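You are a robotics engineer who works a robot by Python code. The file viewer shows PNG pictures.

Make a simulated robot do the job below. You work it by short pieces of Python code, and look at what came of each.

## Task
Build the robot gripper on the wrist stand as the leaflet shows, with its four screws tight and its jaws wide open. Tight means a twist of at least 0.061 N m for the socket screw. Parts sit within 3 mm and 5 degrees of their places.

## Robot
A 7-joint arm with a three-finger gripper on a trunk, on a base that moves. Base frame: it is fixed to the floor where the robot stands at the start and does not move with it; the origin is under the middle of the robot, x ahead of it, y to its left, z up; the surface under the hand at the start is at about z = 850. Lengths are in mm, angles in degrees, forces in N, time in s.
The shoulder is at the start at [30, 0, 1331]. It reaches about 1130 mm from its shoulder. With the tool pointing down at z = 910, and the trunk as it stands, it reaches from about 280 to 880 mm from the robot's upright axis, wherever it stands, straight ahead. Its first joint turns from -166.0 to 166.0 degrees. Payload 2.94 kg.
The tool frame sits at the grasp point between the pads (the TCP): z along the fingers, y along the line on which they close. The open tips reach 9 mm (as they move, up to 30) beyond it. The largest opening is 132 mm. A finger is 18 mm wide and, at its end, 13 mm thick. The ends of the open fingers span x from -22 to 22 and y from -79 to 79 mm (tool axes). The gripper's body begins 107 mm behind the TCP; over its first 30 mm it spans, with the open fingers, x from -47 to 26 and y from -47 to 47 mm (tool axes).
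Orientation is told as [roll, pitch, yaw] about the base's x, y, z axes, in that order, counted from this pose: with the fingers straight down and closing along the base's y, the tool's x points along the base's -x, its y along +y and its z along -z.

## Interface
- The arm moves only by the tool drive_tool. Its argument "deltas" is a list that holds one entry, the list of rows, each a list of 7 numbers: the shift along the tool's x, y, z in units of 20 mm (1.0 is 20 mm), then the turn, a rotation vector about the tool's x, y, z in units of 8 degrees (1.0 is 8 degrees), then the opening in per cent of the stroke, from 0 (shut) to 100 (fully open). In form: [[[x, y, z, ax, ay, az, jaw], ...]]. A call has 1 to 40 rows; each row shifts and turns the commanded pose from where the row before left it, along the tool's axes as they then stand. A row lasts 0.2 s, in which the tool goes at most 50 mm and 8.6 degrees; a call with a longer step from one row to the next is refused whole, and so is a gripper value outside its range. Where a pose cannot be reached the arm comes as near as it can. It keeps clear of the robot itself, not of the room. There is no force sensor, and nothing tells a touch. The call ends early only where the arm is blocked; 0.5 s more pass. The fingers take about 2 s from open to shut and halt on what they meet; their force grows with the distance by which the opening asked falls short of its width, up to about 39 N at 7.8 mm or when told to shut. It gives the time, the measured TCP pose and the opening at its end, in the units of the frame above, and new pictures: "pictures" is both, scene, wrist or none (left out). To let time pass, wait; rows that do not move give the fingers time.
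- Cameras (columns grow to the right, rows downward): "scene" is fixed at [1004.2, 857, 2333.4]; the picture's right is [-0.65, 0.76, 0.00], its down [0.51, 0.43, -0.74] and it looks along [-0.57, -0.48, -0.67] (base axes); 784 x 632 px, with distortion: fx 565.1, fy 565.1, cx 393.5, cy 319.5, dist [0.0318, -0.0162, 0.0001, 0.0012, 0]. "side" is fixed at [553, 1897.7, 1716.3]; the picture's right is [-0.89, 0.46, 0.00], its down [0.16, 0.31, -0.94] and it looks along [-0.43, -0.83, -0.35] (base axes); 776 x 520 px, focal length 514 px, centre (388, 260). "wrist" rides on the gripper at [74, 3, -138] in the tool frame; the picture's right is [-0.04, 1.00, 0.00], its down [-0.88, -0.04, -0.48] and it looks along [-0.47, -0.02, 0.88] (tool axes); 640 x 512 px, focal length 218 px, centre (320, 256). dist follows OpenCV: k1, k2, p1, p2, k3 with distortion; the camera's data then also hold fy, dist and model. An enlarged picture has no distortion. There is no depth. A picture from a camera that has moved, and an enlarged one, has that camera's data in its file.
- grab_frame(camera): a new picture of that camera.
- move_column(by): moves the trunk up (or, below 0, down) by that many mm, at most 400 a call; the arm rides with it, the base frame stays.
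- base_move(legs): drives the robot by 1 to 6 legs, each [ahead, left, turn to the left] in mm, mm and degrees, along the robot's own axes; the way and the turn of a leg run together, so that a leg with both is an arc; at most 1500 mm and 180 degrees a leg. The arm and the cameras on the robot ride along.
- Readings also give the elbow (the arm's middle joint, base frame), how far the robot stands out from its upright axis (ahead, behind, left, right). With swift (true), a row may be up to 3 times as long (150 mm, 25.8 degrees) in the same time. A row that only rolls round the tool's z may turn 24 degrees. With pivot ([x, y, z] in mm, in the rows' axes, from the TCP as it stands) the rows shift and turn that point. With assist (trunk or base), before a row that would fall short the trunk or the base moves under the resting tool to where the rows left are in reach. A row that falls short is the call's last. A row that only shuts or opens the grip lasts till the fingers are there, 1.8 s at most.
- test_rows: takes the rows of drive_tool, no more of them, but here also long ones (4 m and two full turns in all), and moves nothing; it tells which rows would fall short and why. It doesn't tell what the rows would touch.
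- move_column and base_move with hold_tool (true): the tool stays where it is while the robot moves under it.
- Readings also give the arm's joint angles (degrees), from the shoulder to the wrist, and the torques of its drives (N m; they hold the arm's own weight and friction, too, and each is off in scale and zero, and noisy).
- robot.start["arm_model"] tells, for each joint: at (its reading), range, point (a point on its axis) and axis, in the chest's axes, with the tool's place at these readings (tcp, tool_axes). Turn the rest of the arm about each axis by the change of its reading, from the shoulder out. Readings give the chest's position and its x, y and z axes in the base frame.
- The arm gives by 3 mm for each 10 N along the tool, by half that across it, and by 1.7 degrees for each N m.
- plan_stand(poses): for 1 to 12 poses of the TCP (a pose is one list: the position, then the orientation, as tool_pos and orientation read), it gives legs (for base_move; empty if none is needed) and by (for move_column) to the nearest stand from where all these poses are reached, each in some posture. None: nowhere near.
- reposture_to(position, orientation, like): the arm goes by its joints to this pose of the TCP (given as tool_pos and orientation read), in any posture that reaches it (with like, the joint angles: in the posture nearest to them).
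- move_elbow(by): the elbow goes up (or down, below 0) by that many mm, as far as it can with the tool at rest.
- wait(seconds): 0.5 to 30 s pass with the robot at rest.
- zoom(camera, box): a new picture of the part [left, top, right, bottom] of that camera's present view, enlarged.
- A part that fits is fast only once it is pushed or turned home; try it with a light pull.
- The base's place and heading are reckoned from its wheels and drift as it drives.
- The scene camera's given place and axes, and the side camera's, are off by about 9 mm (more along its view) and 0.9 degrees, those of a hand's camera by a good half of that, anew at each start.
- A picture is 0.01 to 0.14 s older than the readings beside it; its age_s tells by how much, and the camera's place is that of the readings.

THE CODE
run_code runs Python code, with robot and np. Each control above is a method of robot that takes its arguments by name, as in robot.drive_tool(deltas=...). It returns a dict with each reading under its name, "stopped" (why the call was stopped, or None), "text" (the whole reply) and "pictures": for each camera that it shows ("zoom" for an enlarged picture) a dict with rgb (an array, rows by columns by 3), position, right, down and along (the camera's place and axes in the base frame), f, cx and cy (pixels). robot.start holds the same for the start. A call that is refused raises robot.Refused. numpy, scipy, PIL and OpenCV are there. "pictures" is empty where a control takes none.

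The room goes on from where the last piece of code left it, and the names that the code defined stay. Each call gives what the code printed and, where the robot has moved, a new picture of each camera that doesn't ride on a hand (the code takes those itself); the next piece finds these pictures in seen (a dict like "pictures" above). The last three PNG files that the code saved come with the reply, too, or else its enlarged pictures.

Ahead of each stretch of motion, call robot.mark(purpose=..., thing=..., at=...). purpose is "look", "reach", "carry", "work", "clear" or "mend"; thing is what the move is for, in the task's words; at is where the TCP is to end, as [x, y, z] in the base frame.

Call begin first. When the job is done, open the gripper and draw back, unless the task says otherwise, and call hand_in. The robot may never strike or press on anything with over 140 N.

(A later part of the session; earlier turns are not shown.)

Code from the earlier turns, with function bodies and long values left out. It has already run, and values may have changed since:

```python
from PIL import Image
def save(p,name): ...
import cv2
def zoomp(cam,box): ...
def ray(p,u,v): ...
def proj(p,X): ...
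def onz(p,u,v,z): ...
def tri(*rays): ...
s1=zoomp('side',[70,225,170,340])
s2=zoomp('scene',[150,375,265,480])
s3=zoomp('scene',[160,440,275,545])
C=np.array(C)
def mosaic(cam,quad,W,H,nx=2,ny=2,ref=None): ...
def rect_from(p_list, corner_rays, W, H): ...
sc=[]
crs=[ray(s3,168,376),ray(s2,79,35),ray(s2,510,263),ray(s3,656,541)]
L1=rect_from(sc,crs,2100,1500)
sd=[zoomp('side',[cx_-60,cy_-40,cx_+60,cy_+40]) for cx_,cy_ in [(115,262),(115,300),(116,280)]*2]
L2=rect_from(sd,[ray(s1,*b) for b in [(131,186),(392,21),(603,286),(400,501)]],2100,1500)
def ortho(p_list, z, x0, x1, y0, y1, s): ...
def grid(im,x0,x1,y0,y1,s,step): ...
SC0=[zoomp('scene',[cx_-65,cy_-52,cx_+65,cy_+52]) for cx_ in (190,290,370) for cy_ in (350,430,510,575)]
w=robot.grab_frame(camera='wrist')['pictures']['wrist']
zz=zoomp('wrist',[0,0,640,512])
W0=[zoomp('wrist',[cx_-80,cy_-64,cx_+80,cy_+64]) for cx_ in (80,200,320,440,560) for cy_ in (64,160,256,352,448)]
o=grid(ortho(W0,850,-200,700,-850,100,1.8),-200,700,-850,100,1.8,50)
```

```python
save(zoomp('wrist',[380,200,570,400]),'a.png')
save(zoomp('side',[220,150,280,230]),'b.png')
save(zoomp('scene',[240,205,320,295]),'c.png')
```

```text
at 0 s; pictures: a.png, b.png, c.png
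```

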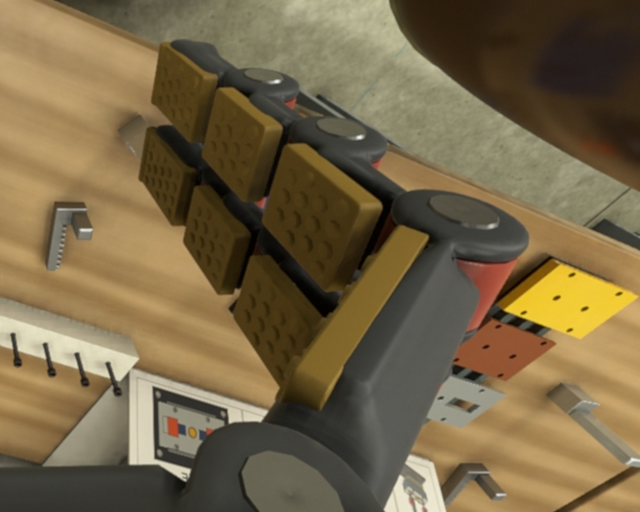

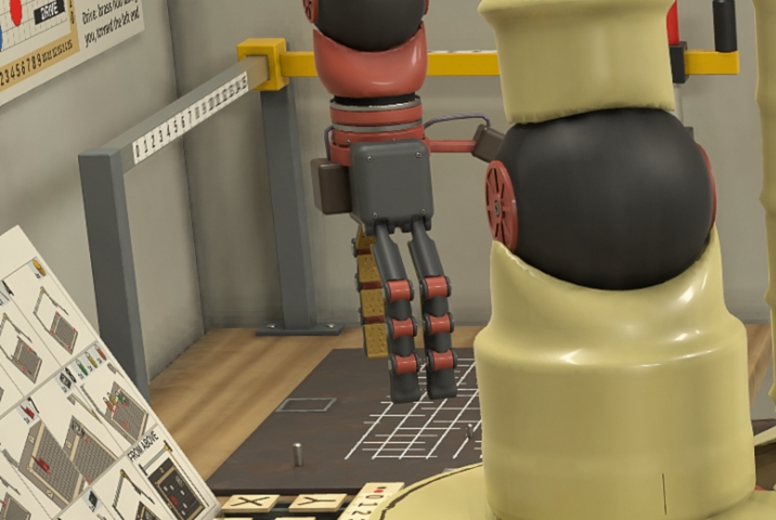

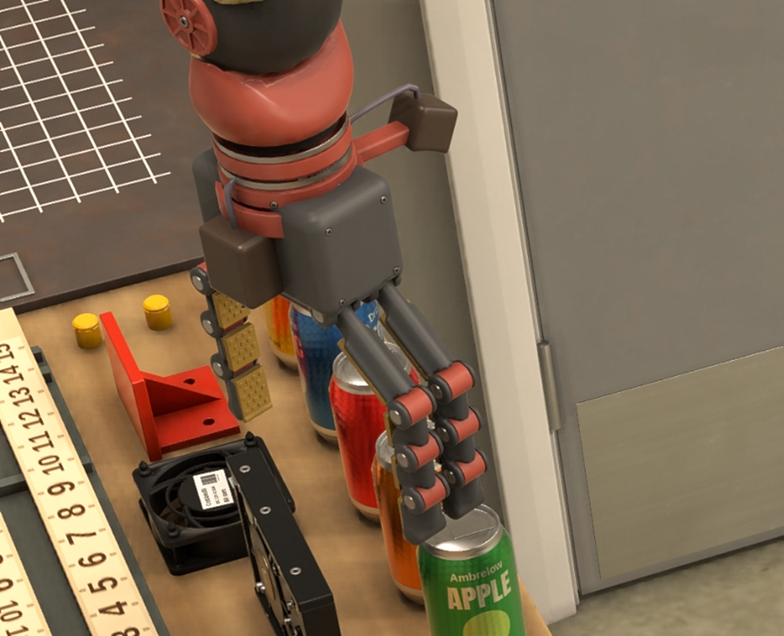

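```python
from scipy.spatial.transform import Rotation as Rot, Slerp
np.set_printoptions(suppress=True,precision=2,linewidth=150)
R0=np.diag([-1.,1,-1])
def Rof(o): return Rot.from_euler('xyz',o,degrees=True).as_matrix()@R0
def oof(R): return Rot.from_matrix(R@R0).as_euler('xyz',degrees=True)
st=robot.start
Rt=Rof(st['orientation']);pt=np.array(st['tool_pos'])
Rc=np.array([w['right'],w['down'],w['along']]).T
RTC0=Rt.T@Rc; tTC0=Rt.T@(w['position']-pt); print(np.round(RTC0,4).tolist(),tTC0)
zf=zoomp('wrist',[380,200,570,400])
def tool_cam(p):
    q=dict(p); q['position']=tTC0; q['right'],q['down'],q['along']=RTC0.T; return q
def onplane(p,u,v,ax,val):
    o,d=ray(p,u,v); return o+d*(val-o[ax])/d[ax]
for uv in [(160,43),(152,101),(147,128),(138,180),(205,80),(192,142),(182,170),(172,222)]:
    print(uv,onplane(tool_cam(zf),*uv,1,66))
# rough places by triangulation
zs=zoomp('side',[130,235,260,322]); zc=zoomp('scene',[170,330,370,580])
for n,a,b in [('shaft top',(244,68),(355,133)),('dowel2 top',(250,87),(342,157)),('dowel1 top',(256,105),(327,173)),('screw0 top',(276,166),(257,221)),('stand c',(387,208),(357,293)),('stand c',(435,193),(457,292)),('stand c',(462,246),(420,344)),('stand c',(412,262),(314,345))]:
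    print(n,*tri(ray(zc,*a),ray(zs,*b)))
print(robot.plan_stand(poses=[[500,-630,880,0,0,-24],[75,-540,880,0,0,-24],[690,130,880,0,0,-24],[305,-80,880,0,0,-24],[245,-255,880,0,0,-24],[379,-133,1100,0,0,-24]])['text'])
```

```text
[[-0.0427, -0.8791, -0.4746], [0.9991, -0.0356, -0.0239], [0.0041, -0.4752, 0.8799]] [  73.5     4.78 -137.98]
(160, 43) [23.23 66.    7.46]
(152, 101) [ 6.59 66.    6.41]
(147, 128) [-2.13 66.    6.76]
(138, 180) [-20.1   66.     7.04]
(205, 80) [ 23.54  66.   -19.95]
(192, 142) [  7.63  66.   -20.  ]
(182, 170) [ -1.39  66.   -18.03]
(172, 222) [-17.13  66.   -18.44]
shaft top [ 352.78 -531.4   892.82] [np.float64(0.8350144855617158), np.float64(0.835014485561614)]
dowel2 top [ 366.56 -502.43  885.09] [np.float64(0.3687434792649359), np.float64(0.3687434792650289)]
dowel1 top [ 381.73 -468.22  885.84] [np.float64(0.7018854641281393), np.float64(0.7018854641281754)]
screw0 top [ 439.67 -345.61  902.  ] [np.float64(1.6451694379984911), np.float64(1.645169437998327)]
stand c [ 391.43 -187.62  897.06] [np.float64(2.6232643110276705), np.float64(2.6232643110275546)]
stand c [ 332.16 -163.16  893.85] [np.float64(0.022419317390058868), np.float64(0.02241931738996764)]
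stand c [368.72 -72.65 898.34] [np.float64(0.16000600412913732), np.float64(0.16000600412913676)]
stand c [428.44 -97.69 901.71] [np.float64(3.0076893537079195), np.float64(3.007689353708027)]
legs: [[0.0, -75.0, 0.0]]
by: -100.0
at 0 s; pictures: scene, side, 073_zoom.png, 074_zoom.png, 075_zoom.png
```

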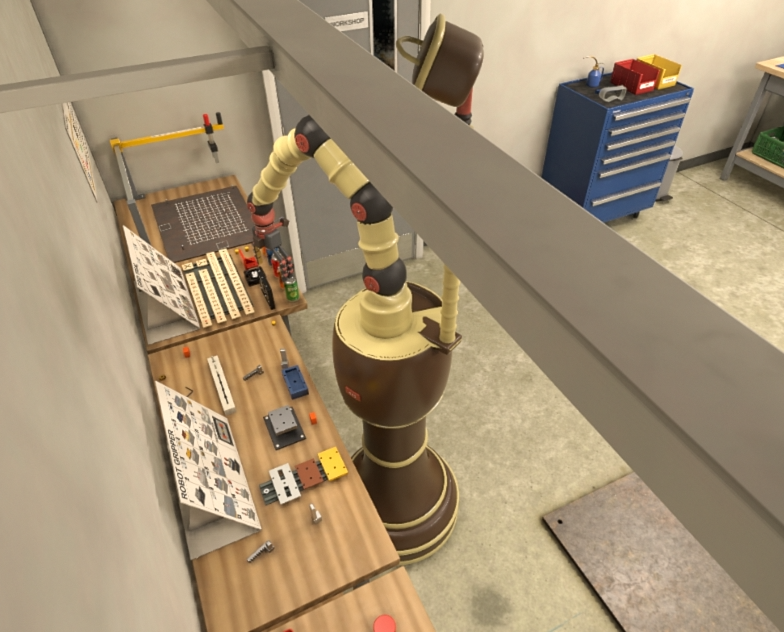

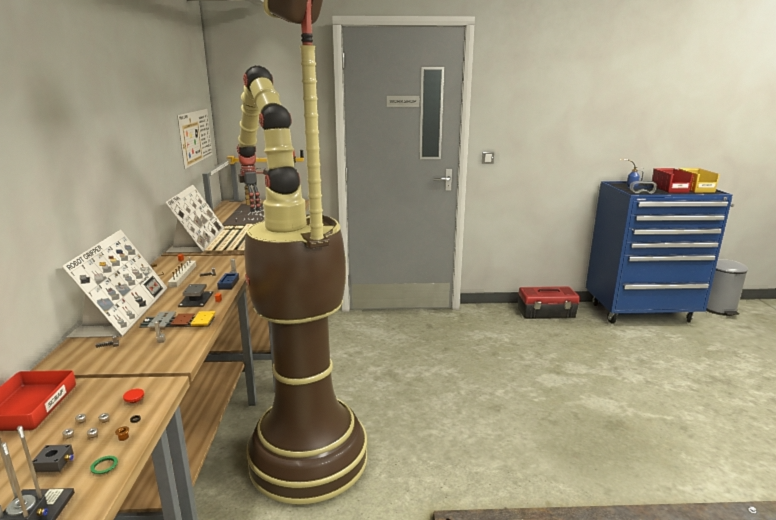

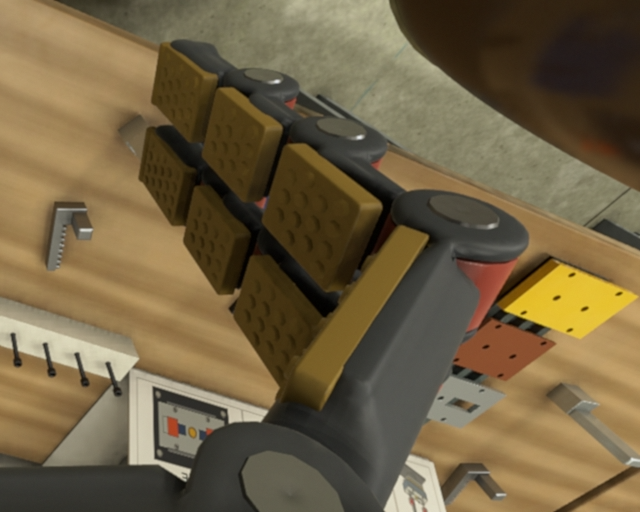

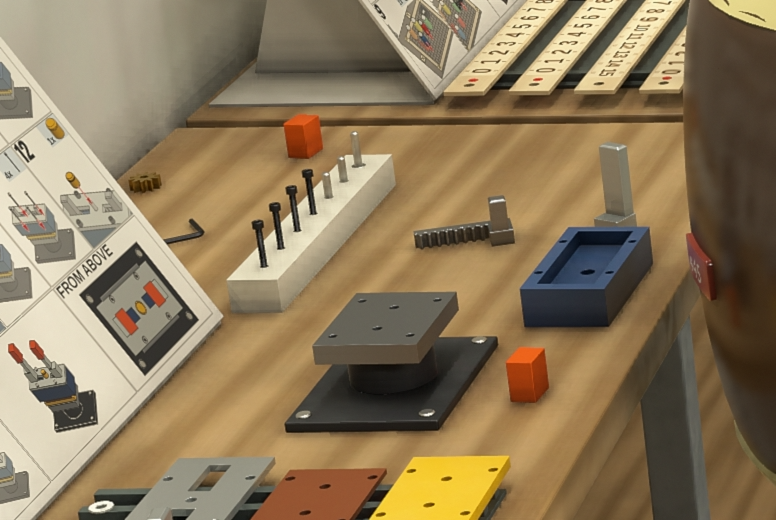

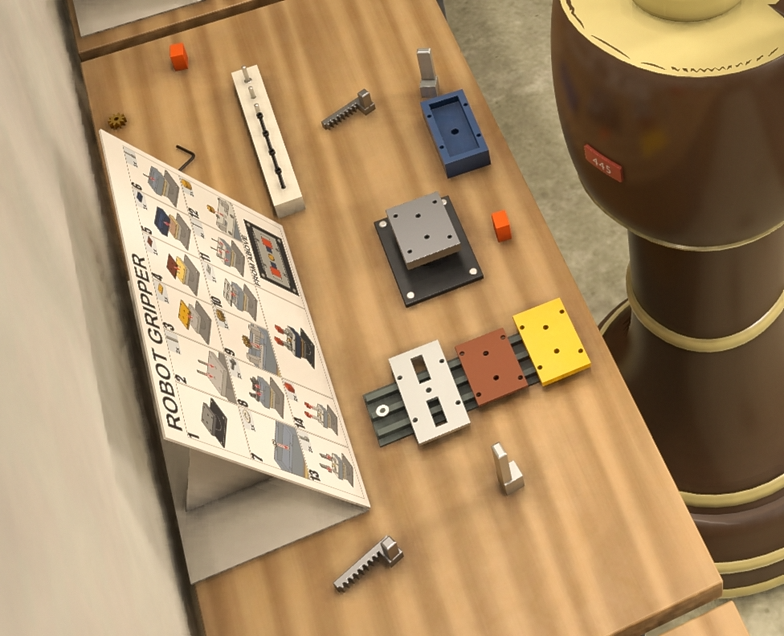

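```python
import pickle,time
S={'r':robot.start,'jaw':100.}
S['p']=np.array(st['tool_pos'],float); S['R']=Rof(st['orientation'])
def Ryaw(y,roll=0,pitch=0): return Rof([roll,pitch,y])
def J(mm): return float(np.clip(mm/132*100,0,100))
def upd(r):
    S['r']=r; S['p']=np.array(r['tool_pos'],float); S['R']=Rof(r['orientation'])
def show(r=None):
    r=r or S['r']
    print('t',r['clock'],'pos',r['tool_pos'],'ori',r['orientation'],'w',r['gripper_width'],'stop',r['stopped'],'\n  q',r['joint angles'],'tq',r['joint torques'],'chest',r['chest position'])
def mkrows(poses,p0=None,R0_=None):
    p=S['p'] if p0 is None else p0; R=S['R'] if R0_ is None else R0_
    rows=[]
    for (q,Q,j) in poses:
        d=R.T@(np.asarray(q,float)-p)/20; a=Rot.from_matrix(R.T@Q).as_rotvec(degrees=True)/8
        rows.append([float(x) for x in d]+[float(x) for x in a]+[float(j)]); p=np.asarray(q,float);R=Q
    return rows
def path(wps,v=40.,wmax=8.,blend=25.,jaw=None,jaw_at=0.,p0=None,R0_=None,ease=2.):
    """wps: list of (pos,R or None[,v]); smooth path, v mm per row"""
    p0=S['p'] if p0 is None else p0; R0_=S['R'] if R0_ is None else R0_
    P=[np.array(p0,float)];Q=[R0_];V=[]
    for wv in wps:
        P.append(np.array(wv[0],float));Q.append(Q[-1] if wv[1] is None else wv[1]);V.append(wv[2] if len(wv)>2 else v)
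    T=[0.]
    for i in range(len(V)):
        ang=np.degrees(Rot.from_matrix(Q[i].T@Q[i+1]).magnitude())
        T.append(T[-1]+max(np.linalg.norm(P[i+1]-P[i])/V[i],ang/wmax,1e-3))
    T=np.array(T);P=np.array(P);sl=Slerp(T,Rot.from_matrix(Q))
    def pos(t):
        for i in range(1,len(T)-1):
            la=np.linalg.norm(P[i]-P[i-1]);lb=np.linalg.norm(P[i+1]-P[i])
            fa=min(.5,blend/max(la,1e-6));fb=min(.5,blend/max(lb,1e-6))
            ta=T[i]-fa*(T[i]-T[i-1]);tb=T[i]+fb*(T[i+1]-T[i])
            if ta<t<tb:
                s=.5*(t-ta)/(T[i]-ta) if t<T[i] else .5+.5*(t-T[i])/(tb-T[i])
                A=P[i]+fa*(P[i-1]-P[i]);B=P[i]+fb*(P[i+1]-P[i])
                return (1-s)**2*A+2*s*(1-s)*P[i]+s*s*B
        return np.array([np.interp(t,T,P[:,k]) for k in range(3)])
    e=min(ease,T[-1]); n=max(1,int(np.ceil(T[-1]+e-1e-6)))
    sp=np.minimum(1,np.minimum(np.arange(n)+.5,n-np.arange(n)-.5)/max(e,1e-6)); ts=np.cumsum(sp)/sp.sum()*T[-1]
    out=[]
    for k,t in enumerate(ts):
        t=min(t,T[-1]); j=S['jaw'] if (jaw is None or t<jaw_at*T[-1]) else jaw
        out.append((pos(t),sl(t).as_matrix(),j))
    return out
LOG=[]
def drive(rows,**kw):
    r=None
    for i in range(0,len(rows),40):
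        r=robot.drive_tool(deltas=[rows[i:i+40]],**kw); upd(r); S['jaw']=rows[i:i+40][-1][6]; LOG.append({k:v for k,v in r.items() if k not in('pictures','text')})
        if r['stopped']: print('STOPPED',r['text']); break
    return r
def go(wps,quiet=False,**kw):
    rows=mkrows(path(wps,**kw)); r=drive(rows)
    if not quiet: show(); print('  err',S['p']-np.array(wps[-1][0],float),'rows',len(rows))
    return r
def test(wps,**kw):
    rows=mkrows([(a[0],a[1],S['jaw']) for a in wps])
    return robot.test_rows(deltas=[rows])['text']
def mark(purpose,thing,at): robot.mark(purpose=purpose,thing=thing,at=[float(x) for x in at])
for p in [[500,-630,880],[75,-540,880],[690,130,880],[305,-80,880],[245,-255,880],[379,-133,1100],[379,-133,920],[375,70,890]]:
    print(p,test([([380,-400,1050],Ryaw(-24)),([p[0],p[1],1000],Ryaw(-24)),(p,Ryaw(-24))]))
```

```text
[500, -630, 880] every row is in reach
[75, -540, 880] every row is in reach
[690, 130, 880] every row is in reach
[305, -80, 880] every row is in reach
[245, -255, 880] every row is in reach
[379, -133, 1100] every row is in reach
[379, -133, 920] every row is in reach
[375, 70, 890] every row is in reach
at 0 s; pictures: scene, side
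```

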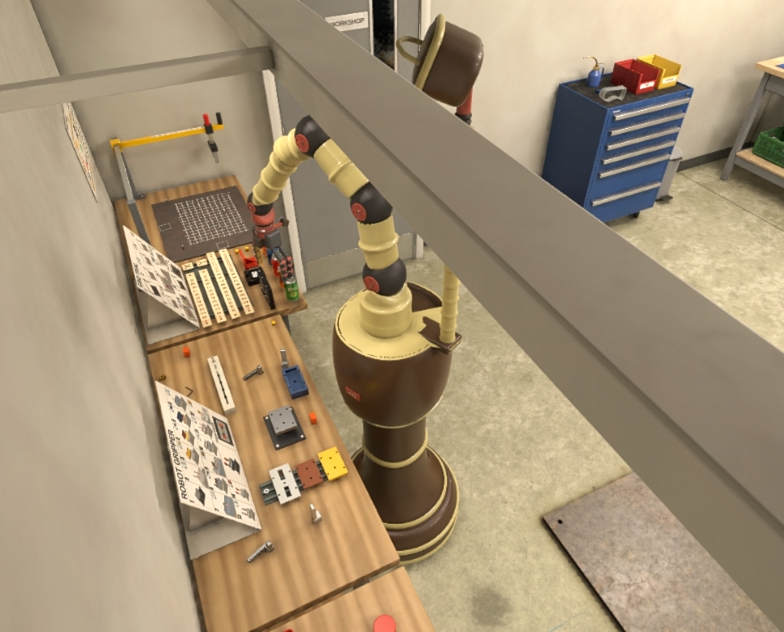

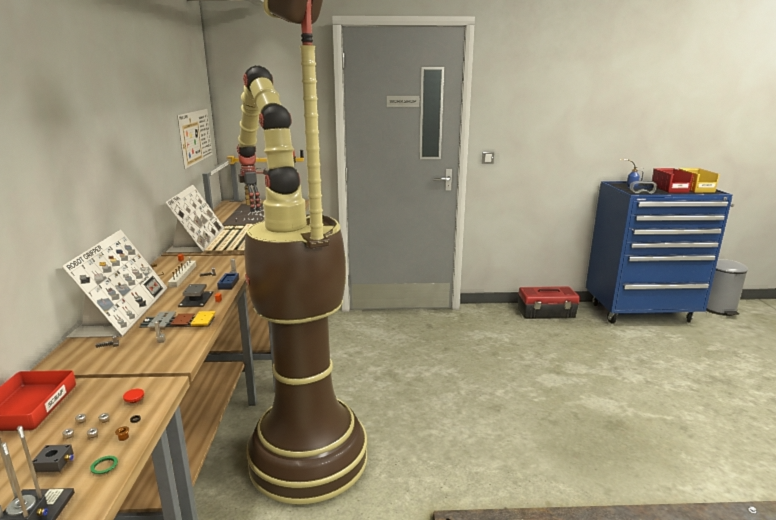

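```python
VIEWS={}
def capture(name,k=6,box=(0,0,640,400)):
    """full wrist mosaic at k times, stored with tool pose"""
    w0=robot.grab_frame(camera='wrist')['pictures']['wrist']
    bw,bh=640/k,512/k
    Wd,Hd=int(640*k),int(box[3]*k)
    img=np.zeros((Hd,Wd,3),np.uint8)
    bwi,bhi=110,88
    big=dict(w0); big['f']=w0['f']*k; big['cx']=(w0['cx'])*k; big['cy']=(w0['cy'])*k
    for y in range(box[1],box[3],84):
        for x in range(box[0],box[2],106):
            x0=min(x,640-bwi);y0=min(y,512-bhi)
            z=zoomp('wrist',[x0,y0,x0+bwi,y0+bhi])
            s=big['f']/z['f']
            M=np.array([[s,0,big['cx']-s*z['cx']],[0,s,big['cy']-s*z['cy']]])
            u0,v0=int(np.ceil(M[0,2]))+2,int(np.ceil(M[1,2]))+2
            u1,v1=min(Wd,int(M[0,2]+s*639)-1),min(Hd,int(M[1,2]+s*511)-1)
            u0=max(u0,0);v0=max(v0,0)
            if u1<=u0 or v1<=v0: continue
            M2=M.copy();M2[0,2]-=u0;M2[1,2]-=v0
            img[v0:v1,u0:u1]=cv2.warpAffine(z['rgb'].astype(np.uint8),M2,(u1-u0,v1-v0),flags=cv2.INTER_CUBIC,borderMode=cv2.BORDER_REPLICATE)
    big['rgb']=img; big['small']=w0['rgb']
    Rc=np.array([w0['right'],w0['down'],w0['along']]).T
    U,_,Vt=np.linalg.svd(Rc); Rc=U@Vt
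    big['Rc']=Rc; big['pc']=np.array(w0['position'],float); big['tp']=S['p'].copy(); big['tR']=S['R'].copy(); big['w']=S['r']['gripper_width']; big['q']=S['r']['joint angles']
    VIEWS[name]=big
    return big
t0=time.time(); v=capture('v0'); print(time.time()-t0)
YB=-24.3
nB=np.array([np.cos(np.radians(YB)),np.sin(np.radians(YB)),0]); tB=np.array([-nB[1],nB[0],0]); ez=np.array([0,0,1.])
tgt=[378,-465,1000]
mark('reach','dowel pin',tgt)
go([(tgt,Ryaw(YB))],jaw=J(22))
r=robot.wait(seconds=0.5); upd(r); show()
v=capture('v1')
Image.fromarray(cv2.resize(v['rgb'],None,fx=.4,fy=.4,interpolation=cv2.INTER_AREA)).save('a.png')
```

```text
16.817033290863037
t 3.3 pos [378.5, -462.9, 1001.4] ori [-0.1, 0.1, -24.1] w 22.1 stop None 
  q [53.1, 26.7, 35.4, 85.6, -0.3, 32.1, -28.7] tq [2.0, -34.38, -21.38, -9.38, 0.13, -0.09, -0.1] chest [5.0, -3.6, 1330.0]
  err [0.5 2.1 1.4] rows 11
t 3.8 pos [378.8, -463.0, 1001.4] ori [-0.1, 0.2, -24.1] w 22.1 stop None 
  q [53.1, 26.7, 35.4, 85.6, -0.3, 32.1, -28.7] tq [2.58, -34.48, -21.41, -9.53, 0.08, -0.24, -0.13] chest [5.1, -3.8, 1330.0]
at 4 s; pictures: scene, side, a.png
```

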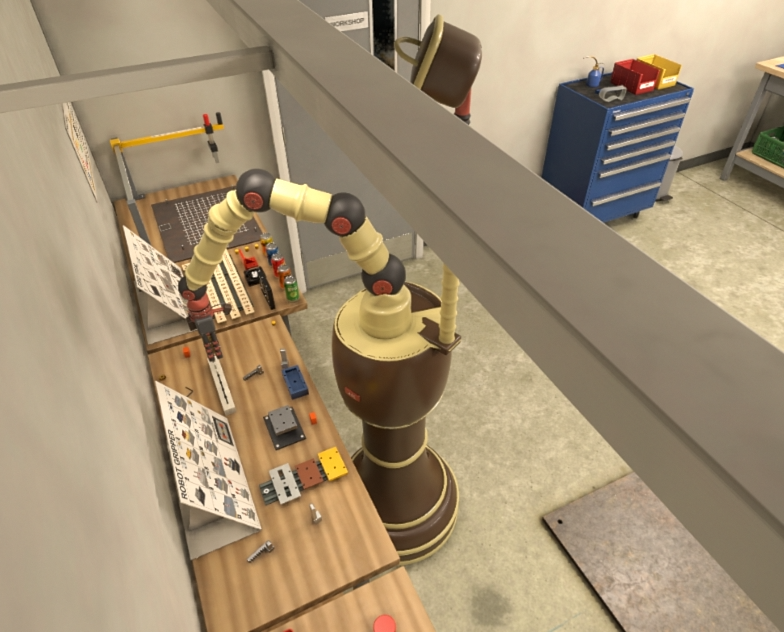

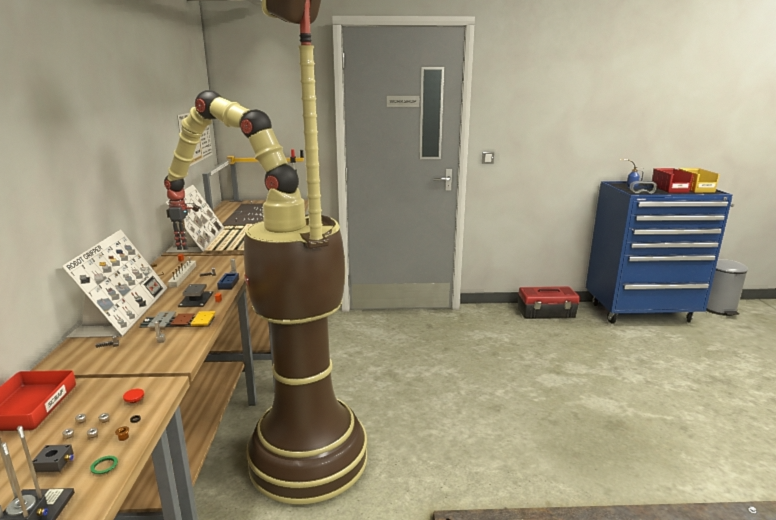

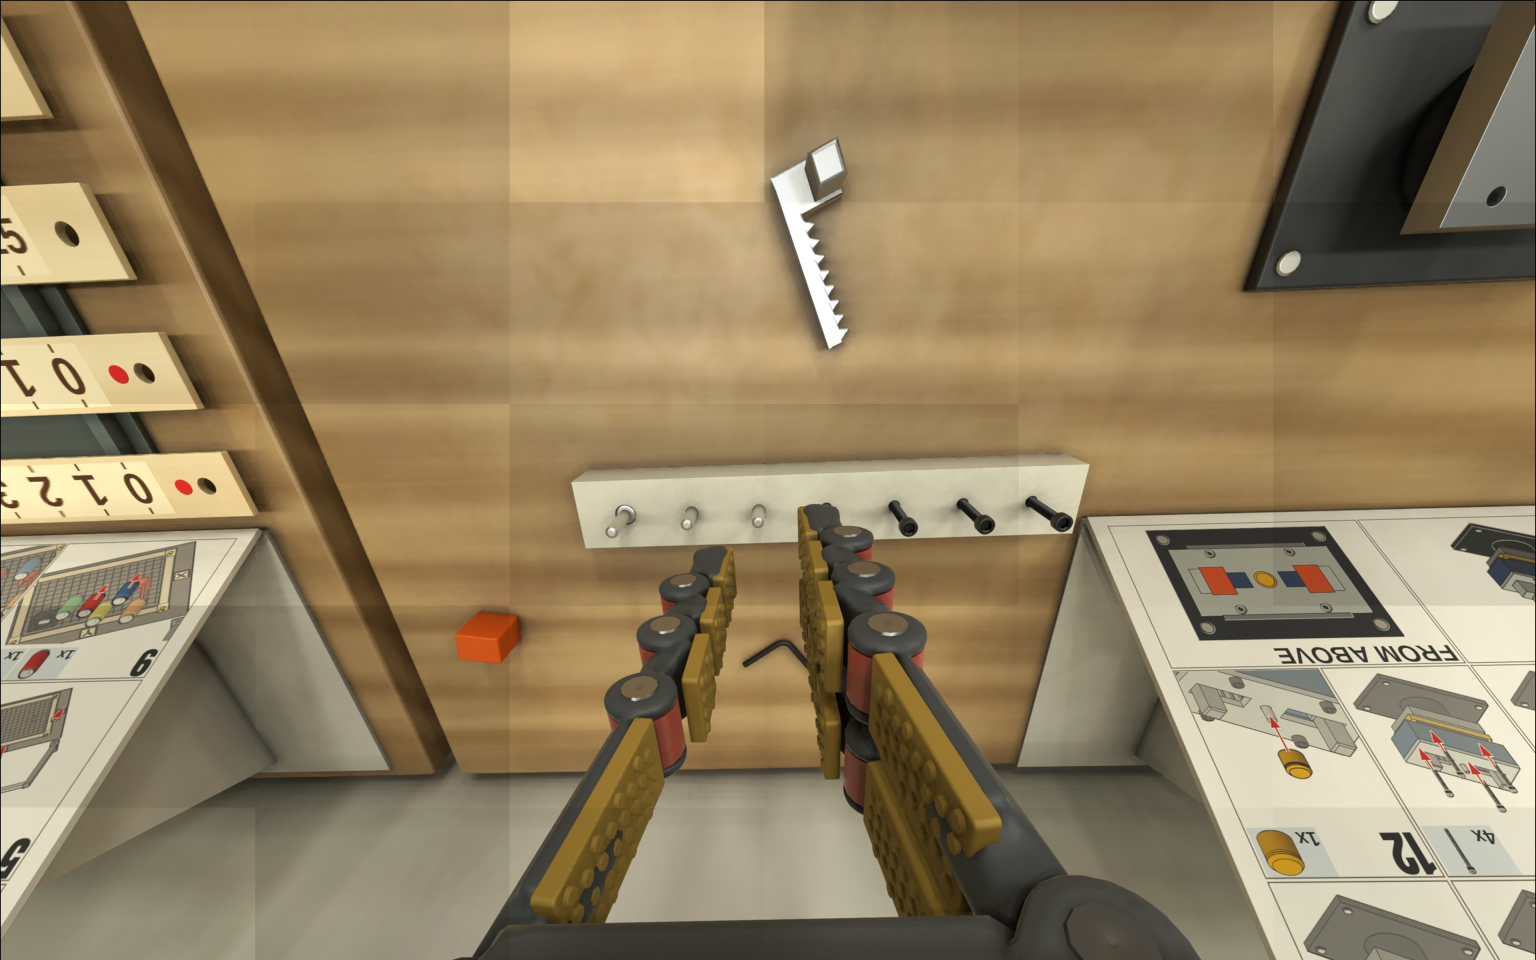

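```python
def crop(v,u0,v0,u1,v1,s=2,step=50,marks=None,gain=None):
    u0,v0,u1,v1=[int(x) for x in (u0,v0,u1,v1)]
    M=np.array([[s,0,-s*u0],[0,s,-s*v0]],float)
    im=cv2.warpAffine(np.ascontiguousarray(v['rgb'].astype(np.uint8)),M,(int((u1-u0)*s),int((v1-v0)*s)),flags=cv2.INTER_CUBIC)
    if gain: im=(255*(im/255.)**gain).astype(np.uint8)
    for u in range(int(np.ceil(u0/step)*step),u1,step):
        x=int((u-u0)*s); cv2.line(im,(x,0),(x,8),(0,0,255),1); cv2.putText(im,str(u),(x-16,20),0,0.4,(0,0,255),1)
    for vv in range(int(np.ceil(v0/step)*step),v1,step):
        y=int((vv-v0)*s); cv2.line(im,(0,y),(8,y),(0,0,255),1); cv2.putText(im,str(vv),(10,y+4),0,0.4,(0,0,255),1)
    if marks is not None:
        for m in np.atleast_2d(marks): cv2.drawMarker(im,(int(round((m[0]-u0)*s)),int(round((m[1]-v0)*s))),(255,0,0),cv2.MARKER_CROSS,9,1)
    return im
def put(name,*ims):
    H=max(i.shape[0] for i in ims)
    Image.fromarray(np.hstack([np.pad(i,((0,H-i.shape[0]),(0,4),(0,0))) for i in ims])).save(name)
put('a.png',crop(VIEWS['v1'],1650,1200,2250,2000,1.5))
save(zoomp('side',[150,195,210,275]),'b.png')
```

```text
at 4 s; pictures: a.png, b.png
```

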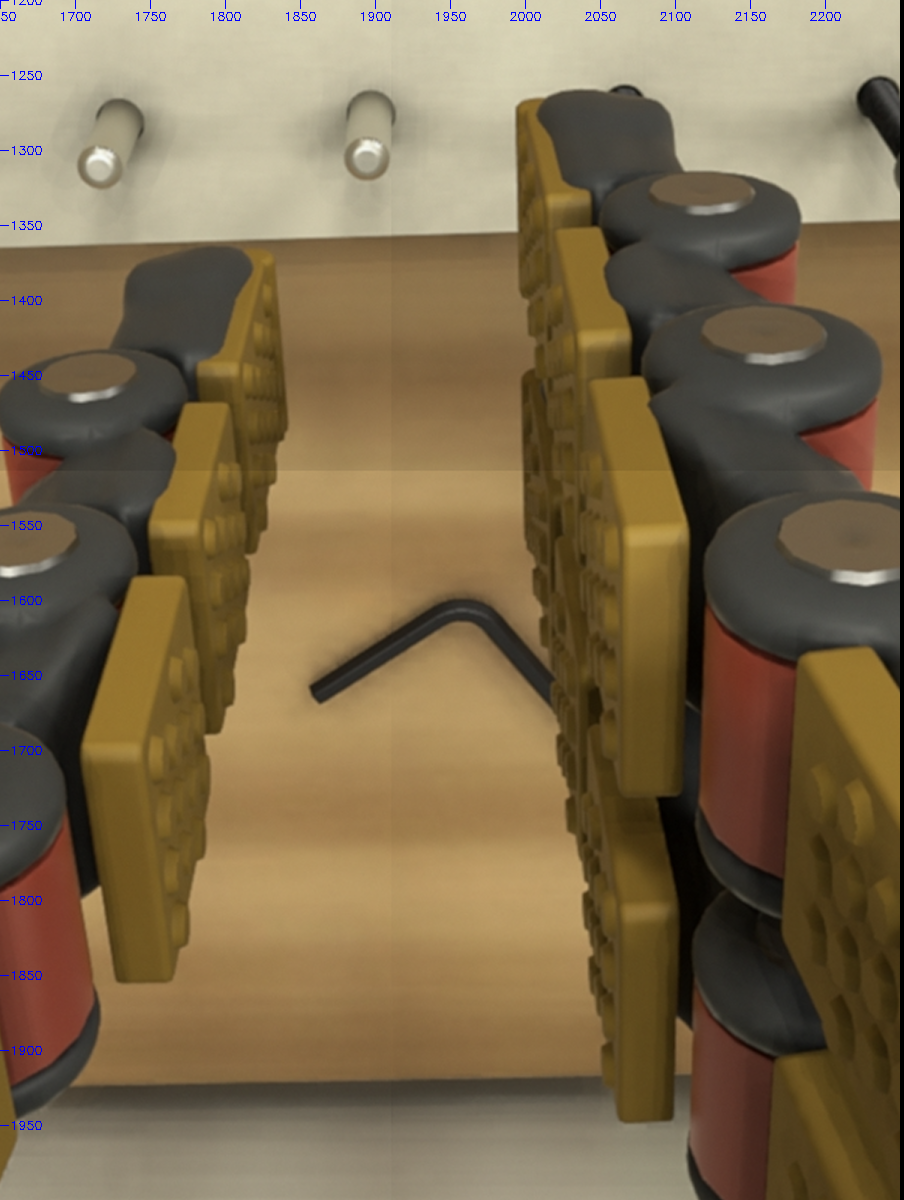

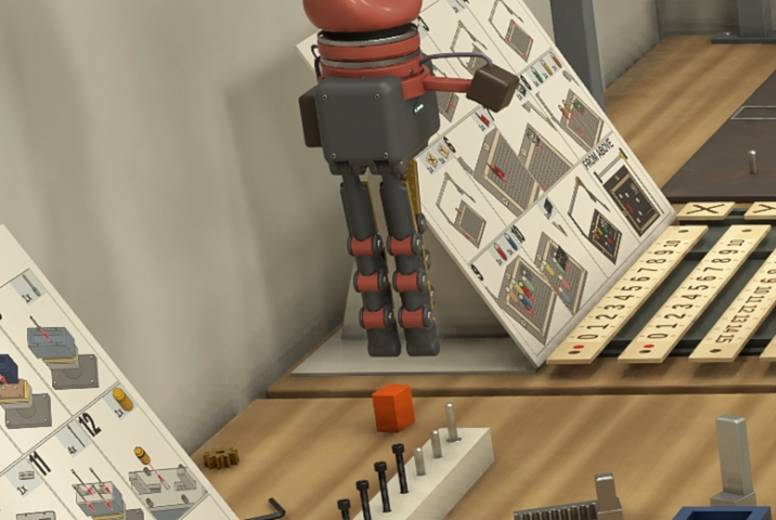

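```python
v=VIEWS['v1']
for zt in (28,30):
  for uv in [(1996,1268),(1998,1397),(2000,1447),(2003,1568),(1832,1368),(1842,1490)]:
    print(zt,uv,onplane(tool_cam(v),*uv,2,zt))
put('a.png',crop(v,1780,1230,2080,1620,3,gain=.8),crop(VIEWS['v0'],1250,1420,1450,1720,3,gain=.8),crop(VIEWS['v0'],2400,1270,2650,1720,2.6,gain=.8))
```

```text
28 (1996, 1268) [23.12 11.84 28.  ]
28 (1998, 1397) [ 5.09 11.84 28.  ]
28 (2000, 1447) [-2.41 12.01 28.  ]
28 (2003, 1568) [-21.83  12.19  28.  ]
28 (1832, 1368) [ 10.22 -10.5   28.  ]
28 (1842, 1490) [ -8.17 -10.45  28.  ]
30 (1996, 1268) [22.52 11.92 30.  ]
30 (1998, 1397) [ 4.27 11.93 30.  ]
30 (2000, 1447) [-3.32 12.1  30.  ]
30 (2003, 1568) [-22.98  12.27  30.  ]
30 (1832, 1368) [  9.46 -10.68  30.  ]
30 (1842, 1490) [ -9.16 -10.64  30.  ]
at 4 s; pictures: none, as the robot has not moved
```

View /workdir/runs/start0/a.png

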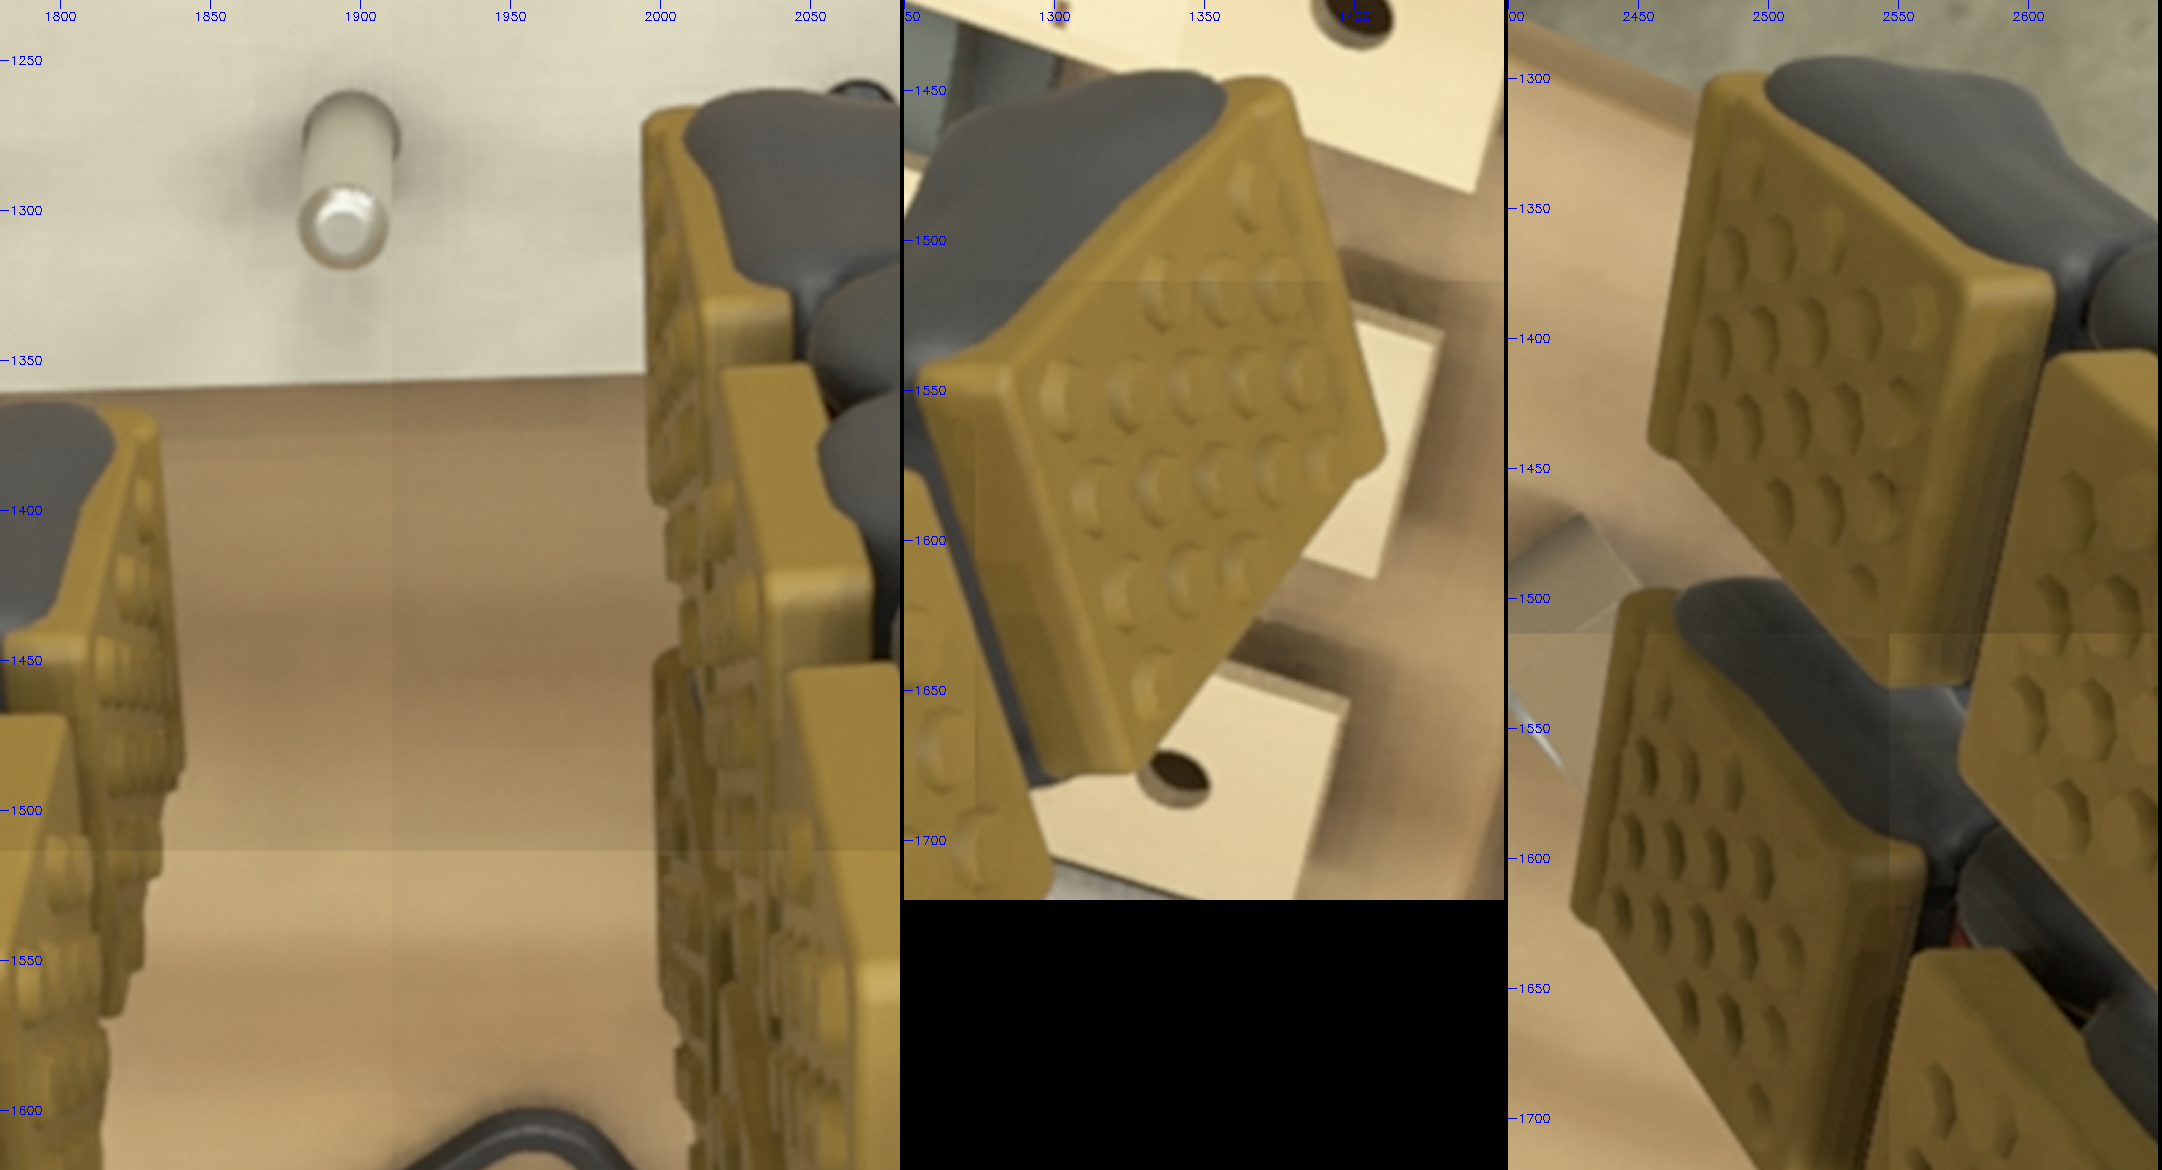

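```python
RB=Rot.from_euler('z',YB,degrees=True).as_matrix()
def upd(r):
    S['r']=r; S['p']=RB.T@np.array(r['tool_pos'],float); S['R']=RB.T@Rof(r['orientation'])
def show(r=None):
    r=r or S['r']
    print('t',r['clock'],'B',S['p'].round(1),'ori',oof(S['R']).round(1),'w',r['gripper_width'],'stop',r['stopped'],'q',r['joint angles'],'tq',r['joint torques'])
def mark(purpose,thing,at): robot.mark(purpose=purpose,thing=thing,at=[float(x) for x in RB@np.array(at,float)])
upd(S['r']); show()
U,_,Vt=np.linalg.svd(RTC0); RTC0=U@Vt
# better nominal mount from both views
print([ (v['tR'].T@(v['pc']-v['tp'])).round(2) for v in VIEWS.values()])
print([ Rot.from_matrix(RTC0.T@v['tR'].T@v['Rc']).as_rotvec(degrees=True).round(3) for v in VIEWS.values()])
HE={'dr':np.zeros(3),'dt':np.zeros(3)}
def finish(v):
    # nominal camera pose in bench frame
    v['Rn']=RB.T@v['Rc']; v['pn']=RB.T@v['pc']; setpose(v)
def setpose(v):
    Rtool=v['Rn']@RTC0.T
    c=v.get('corr',np.zeros(6))
    Rtool=Rot.from_rotvec(c[:3],degrees=True).as_matrix()@Rtool
    Rc=Rtool@Rot.from_rotvec(HE['dr'],degrees=True).as_matrix()@RTC0
    v['position']=v['pn']+Rtool@HE['dt']+c[3:]; v['right'],v['down'],v['along']=Rc.T
for v in VIEWS.values():
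    finish(v); v['tp']=RB.T@v['tp']; v['tR']=RB.T@v['tR']
_cap=capture
def capture(name,**k):
    v=_cap(name,**k); finish(v); return v
def toB(p):
    q=dict(p)
    for k in ('position','right','down','along'): q[k]=RB.T@np.array(p[k],float)
    return q
def oview(v,z,cn,ct,hn,ht,s=6,step=10,gain=None,lines=None):
    im=ortho([v] if isinstance(v,dict) else v,z,cn-hn,cn+hn,ct-ht,ct+ht,s)
    if gain: im=(255*(im/255.)**gain).astype(np.uint8)
    im=grid(im,cn-hn,cn+hn,ct-ht,ct+ht,s,step)
    if lines is not None:
        for L in lines:
            L=np.asarray(L,float)
            if L.shape[1]==3:
                vv=v if isinstance(v,dict) else v[0]; o=vv['position']; L=o+(L-o)*((z-o[2])/(L[:,2]-o[2]))[:,None]
            q=np.stack([(ct+ht-L[:,1])*s,(cn+hn-L[:,0])*s],-1)
            cv2.polylines(im,[np.round(q*16).astype(np.int32)],False,(255,0,0),1,cv2.LINE_AA,4)
    return im
print(RB.T@[381.7,-468.2,886])
put('a.png',oview(VIEWS['v0'],870,545,-250,40,140,4,20),)
put('b.png',oview(VIEWS['v1'],870,545,-250,40,140,4,20),)
```

```text
t 3.8 B [ 535.8 -266.1 1001.4] ori [-0.1  0.2  0.2] w 22.1 stop None q [53.1, 26.7, 35.4, 85.6, -0.3, 32.1, -28.7] tq [2.58, -34.48, -21.41, -9.53, 0.08, -0.24, -0.13]
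[array([  73.5 ,    4.78, -137.98]), array([  75.69,    2.82, -138.14])]
[array([0., 0., 0.]), array([-0.17,  0.01,  0.22])]
[ 540.55 -269.64  886.  ]
at 4 s; pictures: a.png, b.png
```

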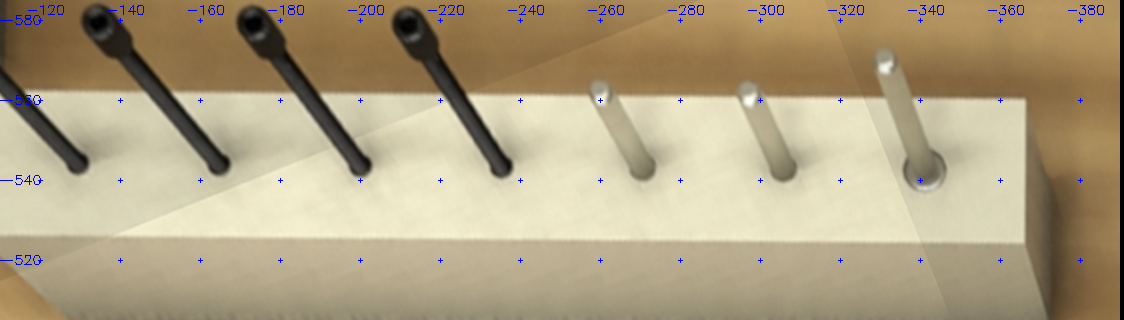

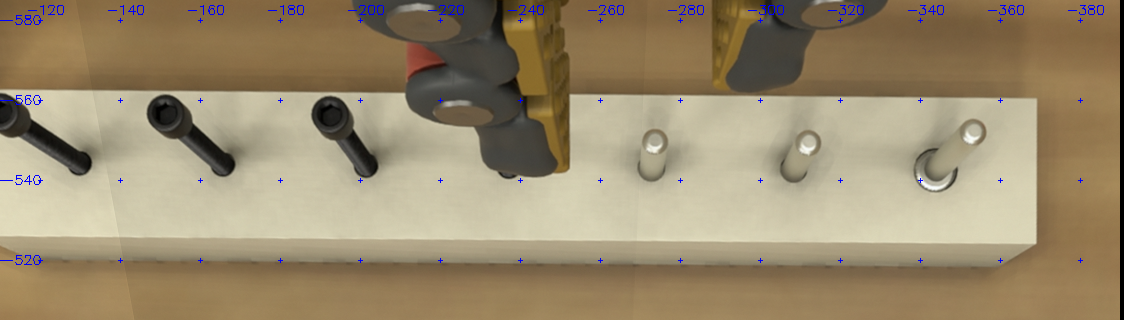

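```python
for i in range(2):
    g=robot.grab_frame(camera='wrist'); print(g['text'], {k:np.array(x).tolist() for k,x in g['pictures']['wrist'].items() if k!='rgb'})
print(LOG[-1]); print(S['r']['text'])
am=robot.start['arm_model']
def fk(r):
    q=np.array(r['joint angles']); T=np.eye(4)
    for i in range(7):
        ax=np.array(am['axis'][i]);ax/=np.linalg.norm(ax);pt_=np.array(am['point'][i])
        Rr=Rot.from_rotvec(ax*(q[i]-am['at'][i]),degrees=True).as_matrix()
        M=np.eye(4);M[:3,:3]=Rr;M[:3,3]=pt_-Rr@pt_;T=T@M
    Cx=np.array(r['chest axes']).T
    return np.array(r['chest position'])+Cx@(T[:3,:3]@np.array(am['tcp'])+T[:3,3]), Cx@T[:3,:3]@np.array(am['tool_axes']).T
for r in (robot.start,LOG[-1],S['r']):
    p,R=fk(r); print(p,oof(R),r['tool_pos'],r['orientation'])
put('a.png',np.zeros((8,8,3),np.uint8))
```

```text
taken {'position': [311.4, -429.5, 1139.8], 'right': [0.4499, 0.8931, -0.0039], 'down': [0.7869, -0.3942, 0.4748], 'along': [0.4225, -0.2167, -0.8801], 'f': 217.7, 'cx': 320.0, 'cy': 256.0, 'age_s': 0.09}
taken {'position': [311.4, -429.5, 1139.8], 'right': [0.4499, 0.8931, -0.0039], 'down': [0.7869, -0.3942, 0.4748], 'along': [0.4225, -0.2167, -0.8801], 'f': 217.7, 'cx': 320.0, 'cy': 256.0, 'age_s': 0.09}
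{'stopped': None, 'clock': 3.3, 'tool_pos': [378.5, -462.9, 1001.4], 'orientation': [-0.1, 0.1, -24.1], 'gripper_width': 22.1, 'joint angles': [53.1, 26.7, 35.4, 85.6, -0.3, 32.1, -28.7], 'joint torques': [2.0, -34.38, -21.38, -9.38, 0.13, -0.09, -0.1], 'elbow': [218.9, -252.9, 1598.9], "joints allow a turn about the tool's z of": [200.0, -140.0], 'trunk travel left (down, up)': [-395.0, 145.0], 'robot x, y, heading': [0.1, -2.0, 0.2], 'stands out': [443.0, 298.0, 270.0, 529.0], 'chest position': [5.0, -3.6, 1330.0], 'chest axes': [[1.0, 0.0001, -0.0033], [-0.0001, 1.0, 0.0029], [0.0034, -0.0029, 1.0]]}
clock: 3.8
tool_pos: [378.8, -463.0, 1001.4]
orientation: [-0.1, 0.2, -24.1]
gripper_width: 22.1
joint angles: [53.1, 26.7, 35.4, 85.6, -0.3, 32.1, -28.7]
joint torques: [2.58, -34.48, -21.41, -9.53, 0.08, -0.24, -0.13]
elbow: [218.9, -252.9, 1598.9]
trunk travel left (down, up): [-395.0, 145.0]
robot x, y, heading: [0.1, -2.0, 0.2]
stands out: [443.0, 298.0, 270.0, 529.0]
chest position: [5.1, -3.8, 1330.0]
chest axes: [[1.0, 0.0, -0.0034], [0.0, 1.0, 0.003], [0.0034, -0.003, 1.0]]
[  50.15 -505.98 1121.32] [-0.19 -0.01  0.  ] [50.4, -510.7, 1118.1] [0.2, 0.0, 0.0]
[ 377.47 -459.3  1002.97] [ -0.3    0.05 -24.14] [378.5, -462.9, 1001.4] [-0.1, 0.1, -24.1]
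[ 377.52 -459.5  1002.88] [ -0.29   0.06 -24.14] [378.8, -463.0, 1001.4] [-0.1, 0.2, -24.1]
at 4 s; pictures: a.png
```

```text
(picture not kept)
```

```python
v=VIEWS['v0']
for zt in (7,9,11):
    print(zt,[onplane(tool_cam(v),*uv,2,zt).round(1)[:2].tolist() for uv in [(1378,1446),(1412,1573),(2476,1299),(2453,1443),(2444,1497),(2424,1625)]])
v=VIEWS['v1']
tcp=v['position']-(v['Rn']@RTC0.T)@tTC0; print(tcp, oof(v['Rn']@RTC0.T))
want=np.array([543.3+6.5,-272.7-0.6,937])
tgt=S['p']+want-tcp; print(tgt)
mark('reach','dowel pin',tgt)
go([(tgt,Ryaw(0))],v=25)
v=capture('v2')
print(v['position']-(v['Rn']@RTC0.T)@tTC0, oof(v['Rn']@RTC0.T))
Image.fromarray(cv2.resize(v['rgb'],None,fx=.35,fy=.35,interpolation=cv2.INTER_AREA)).save('a.png')
```

```text
7 [[10.4, -64.6], [-7.5, -64.5], [23.6, 65.9], [5.5, 66.0], [-1.9, 66.0], [-20.6, 66.1]]
9 [[9.5, -65.6], [-8.6, -65.5], [22.9, 66.7], [4.5, 66.8], [-2.9, 66.8], [-21.9, 67.0]]
11 [[8.7, -66.5], [-9.7, -66.4], [22.2, 67.6], [3.6, 67.7], [-3.9, 67.7], [-23.2, 67.8]]
[ 533.99 -268.04 1001.78] [0.01 0.03 0.01]
[ 551.58 -271.35  936.62]
t 5.2 B [ 550.8 -271.4  937.1] ori [-0.1  0.2  0.2] w 22.1 stop None q [52.9, 34.7, 36.1, 80.0, -0.3, 28.9, -28.4] tq [2.31, -36.54, -20.82, -8.86, 0.06, -0.29, -0.13]
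  err [-0.8  -0.04  0.48] rows 5
[ 551.12 -272.01  936.46] [0.05 0.04 0.12]
at 5 s; pictures: scene, side, a.png
```

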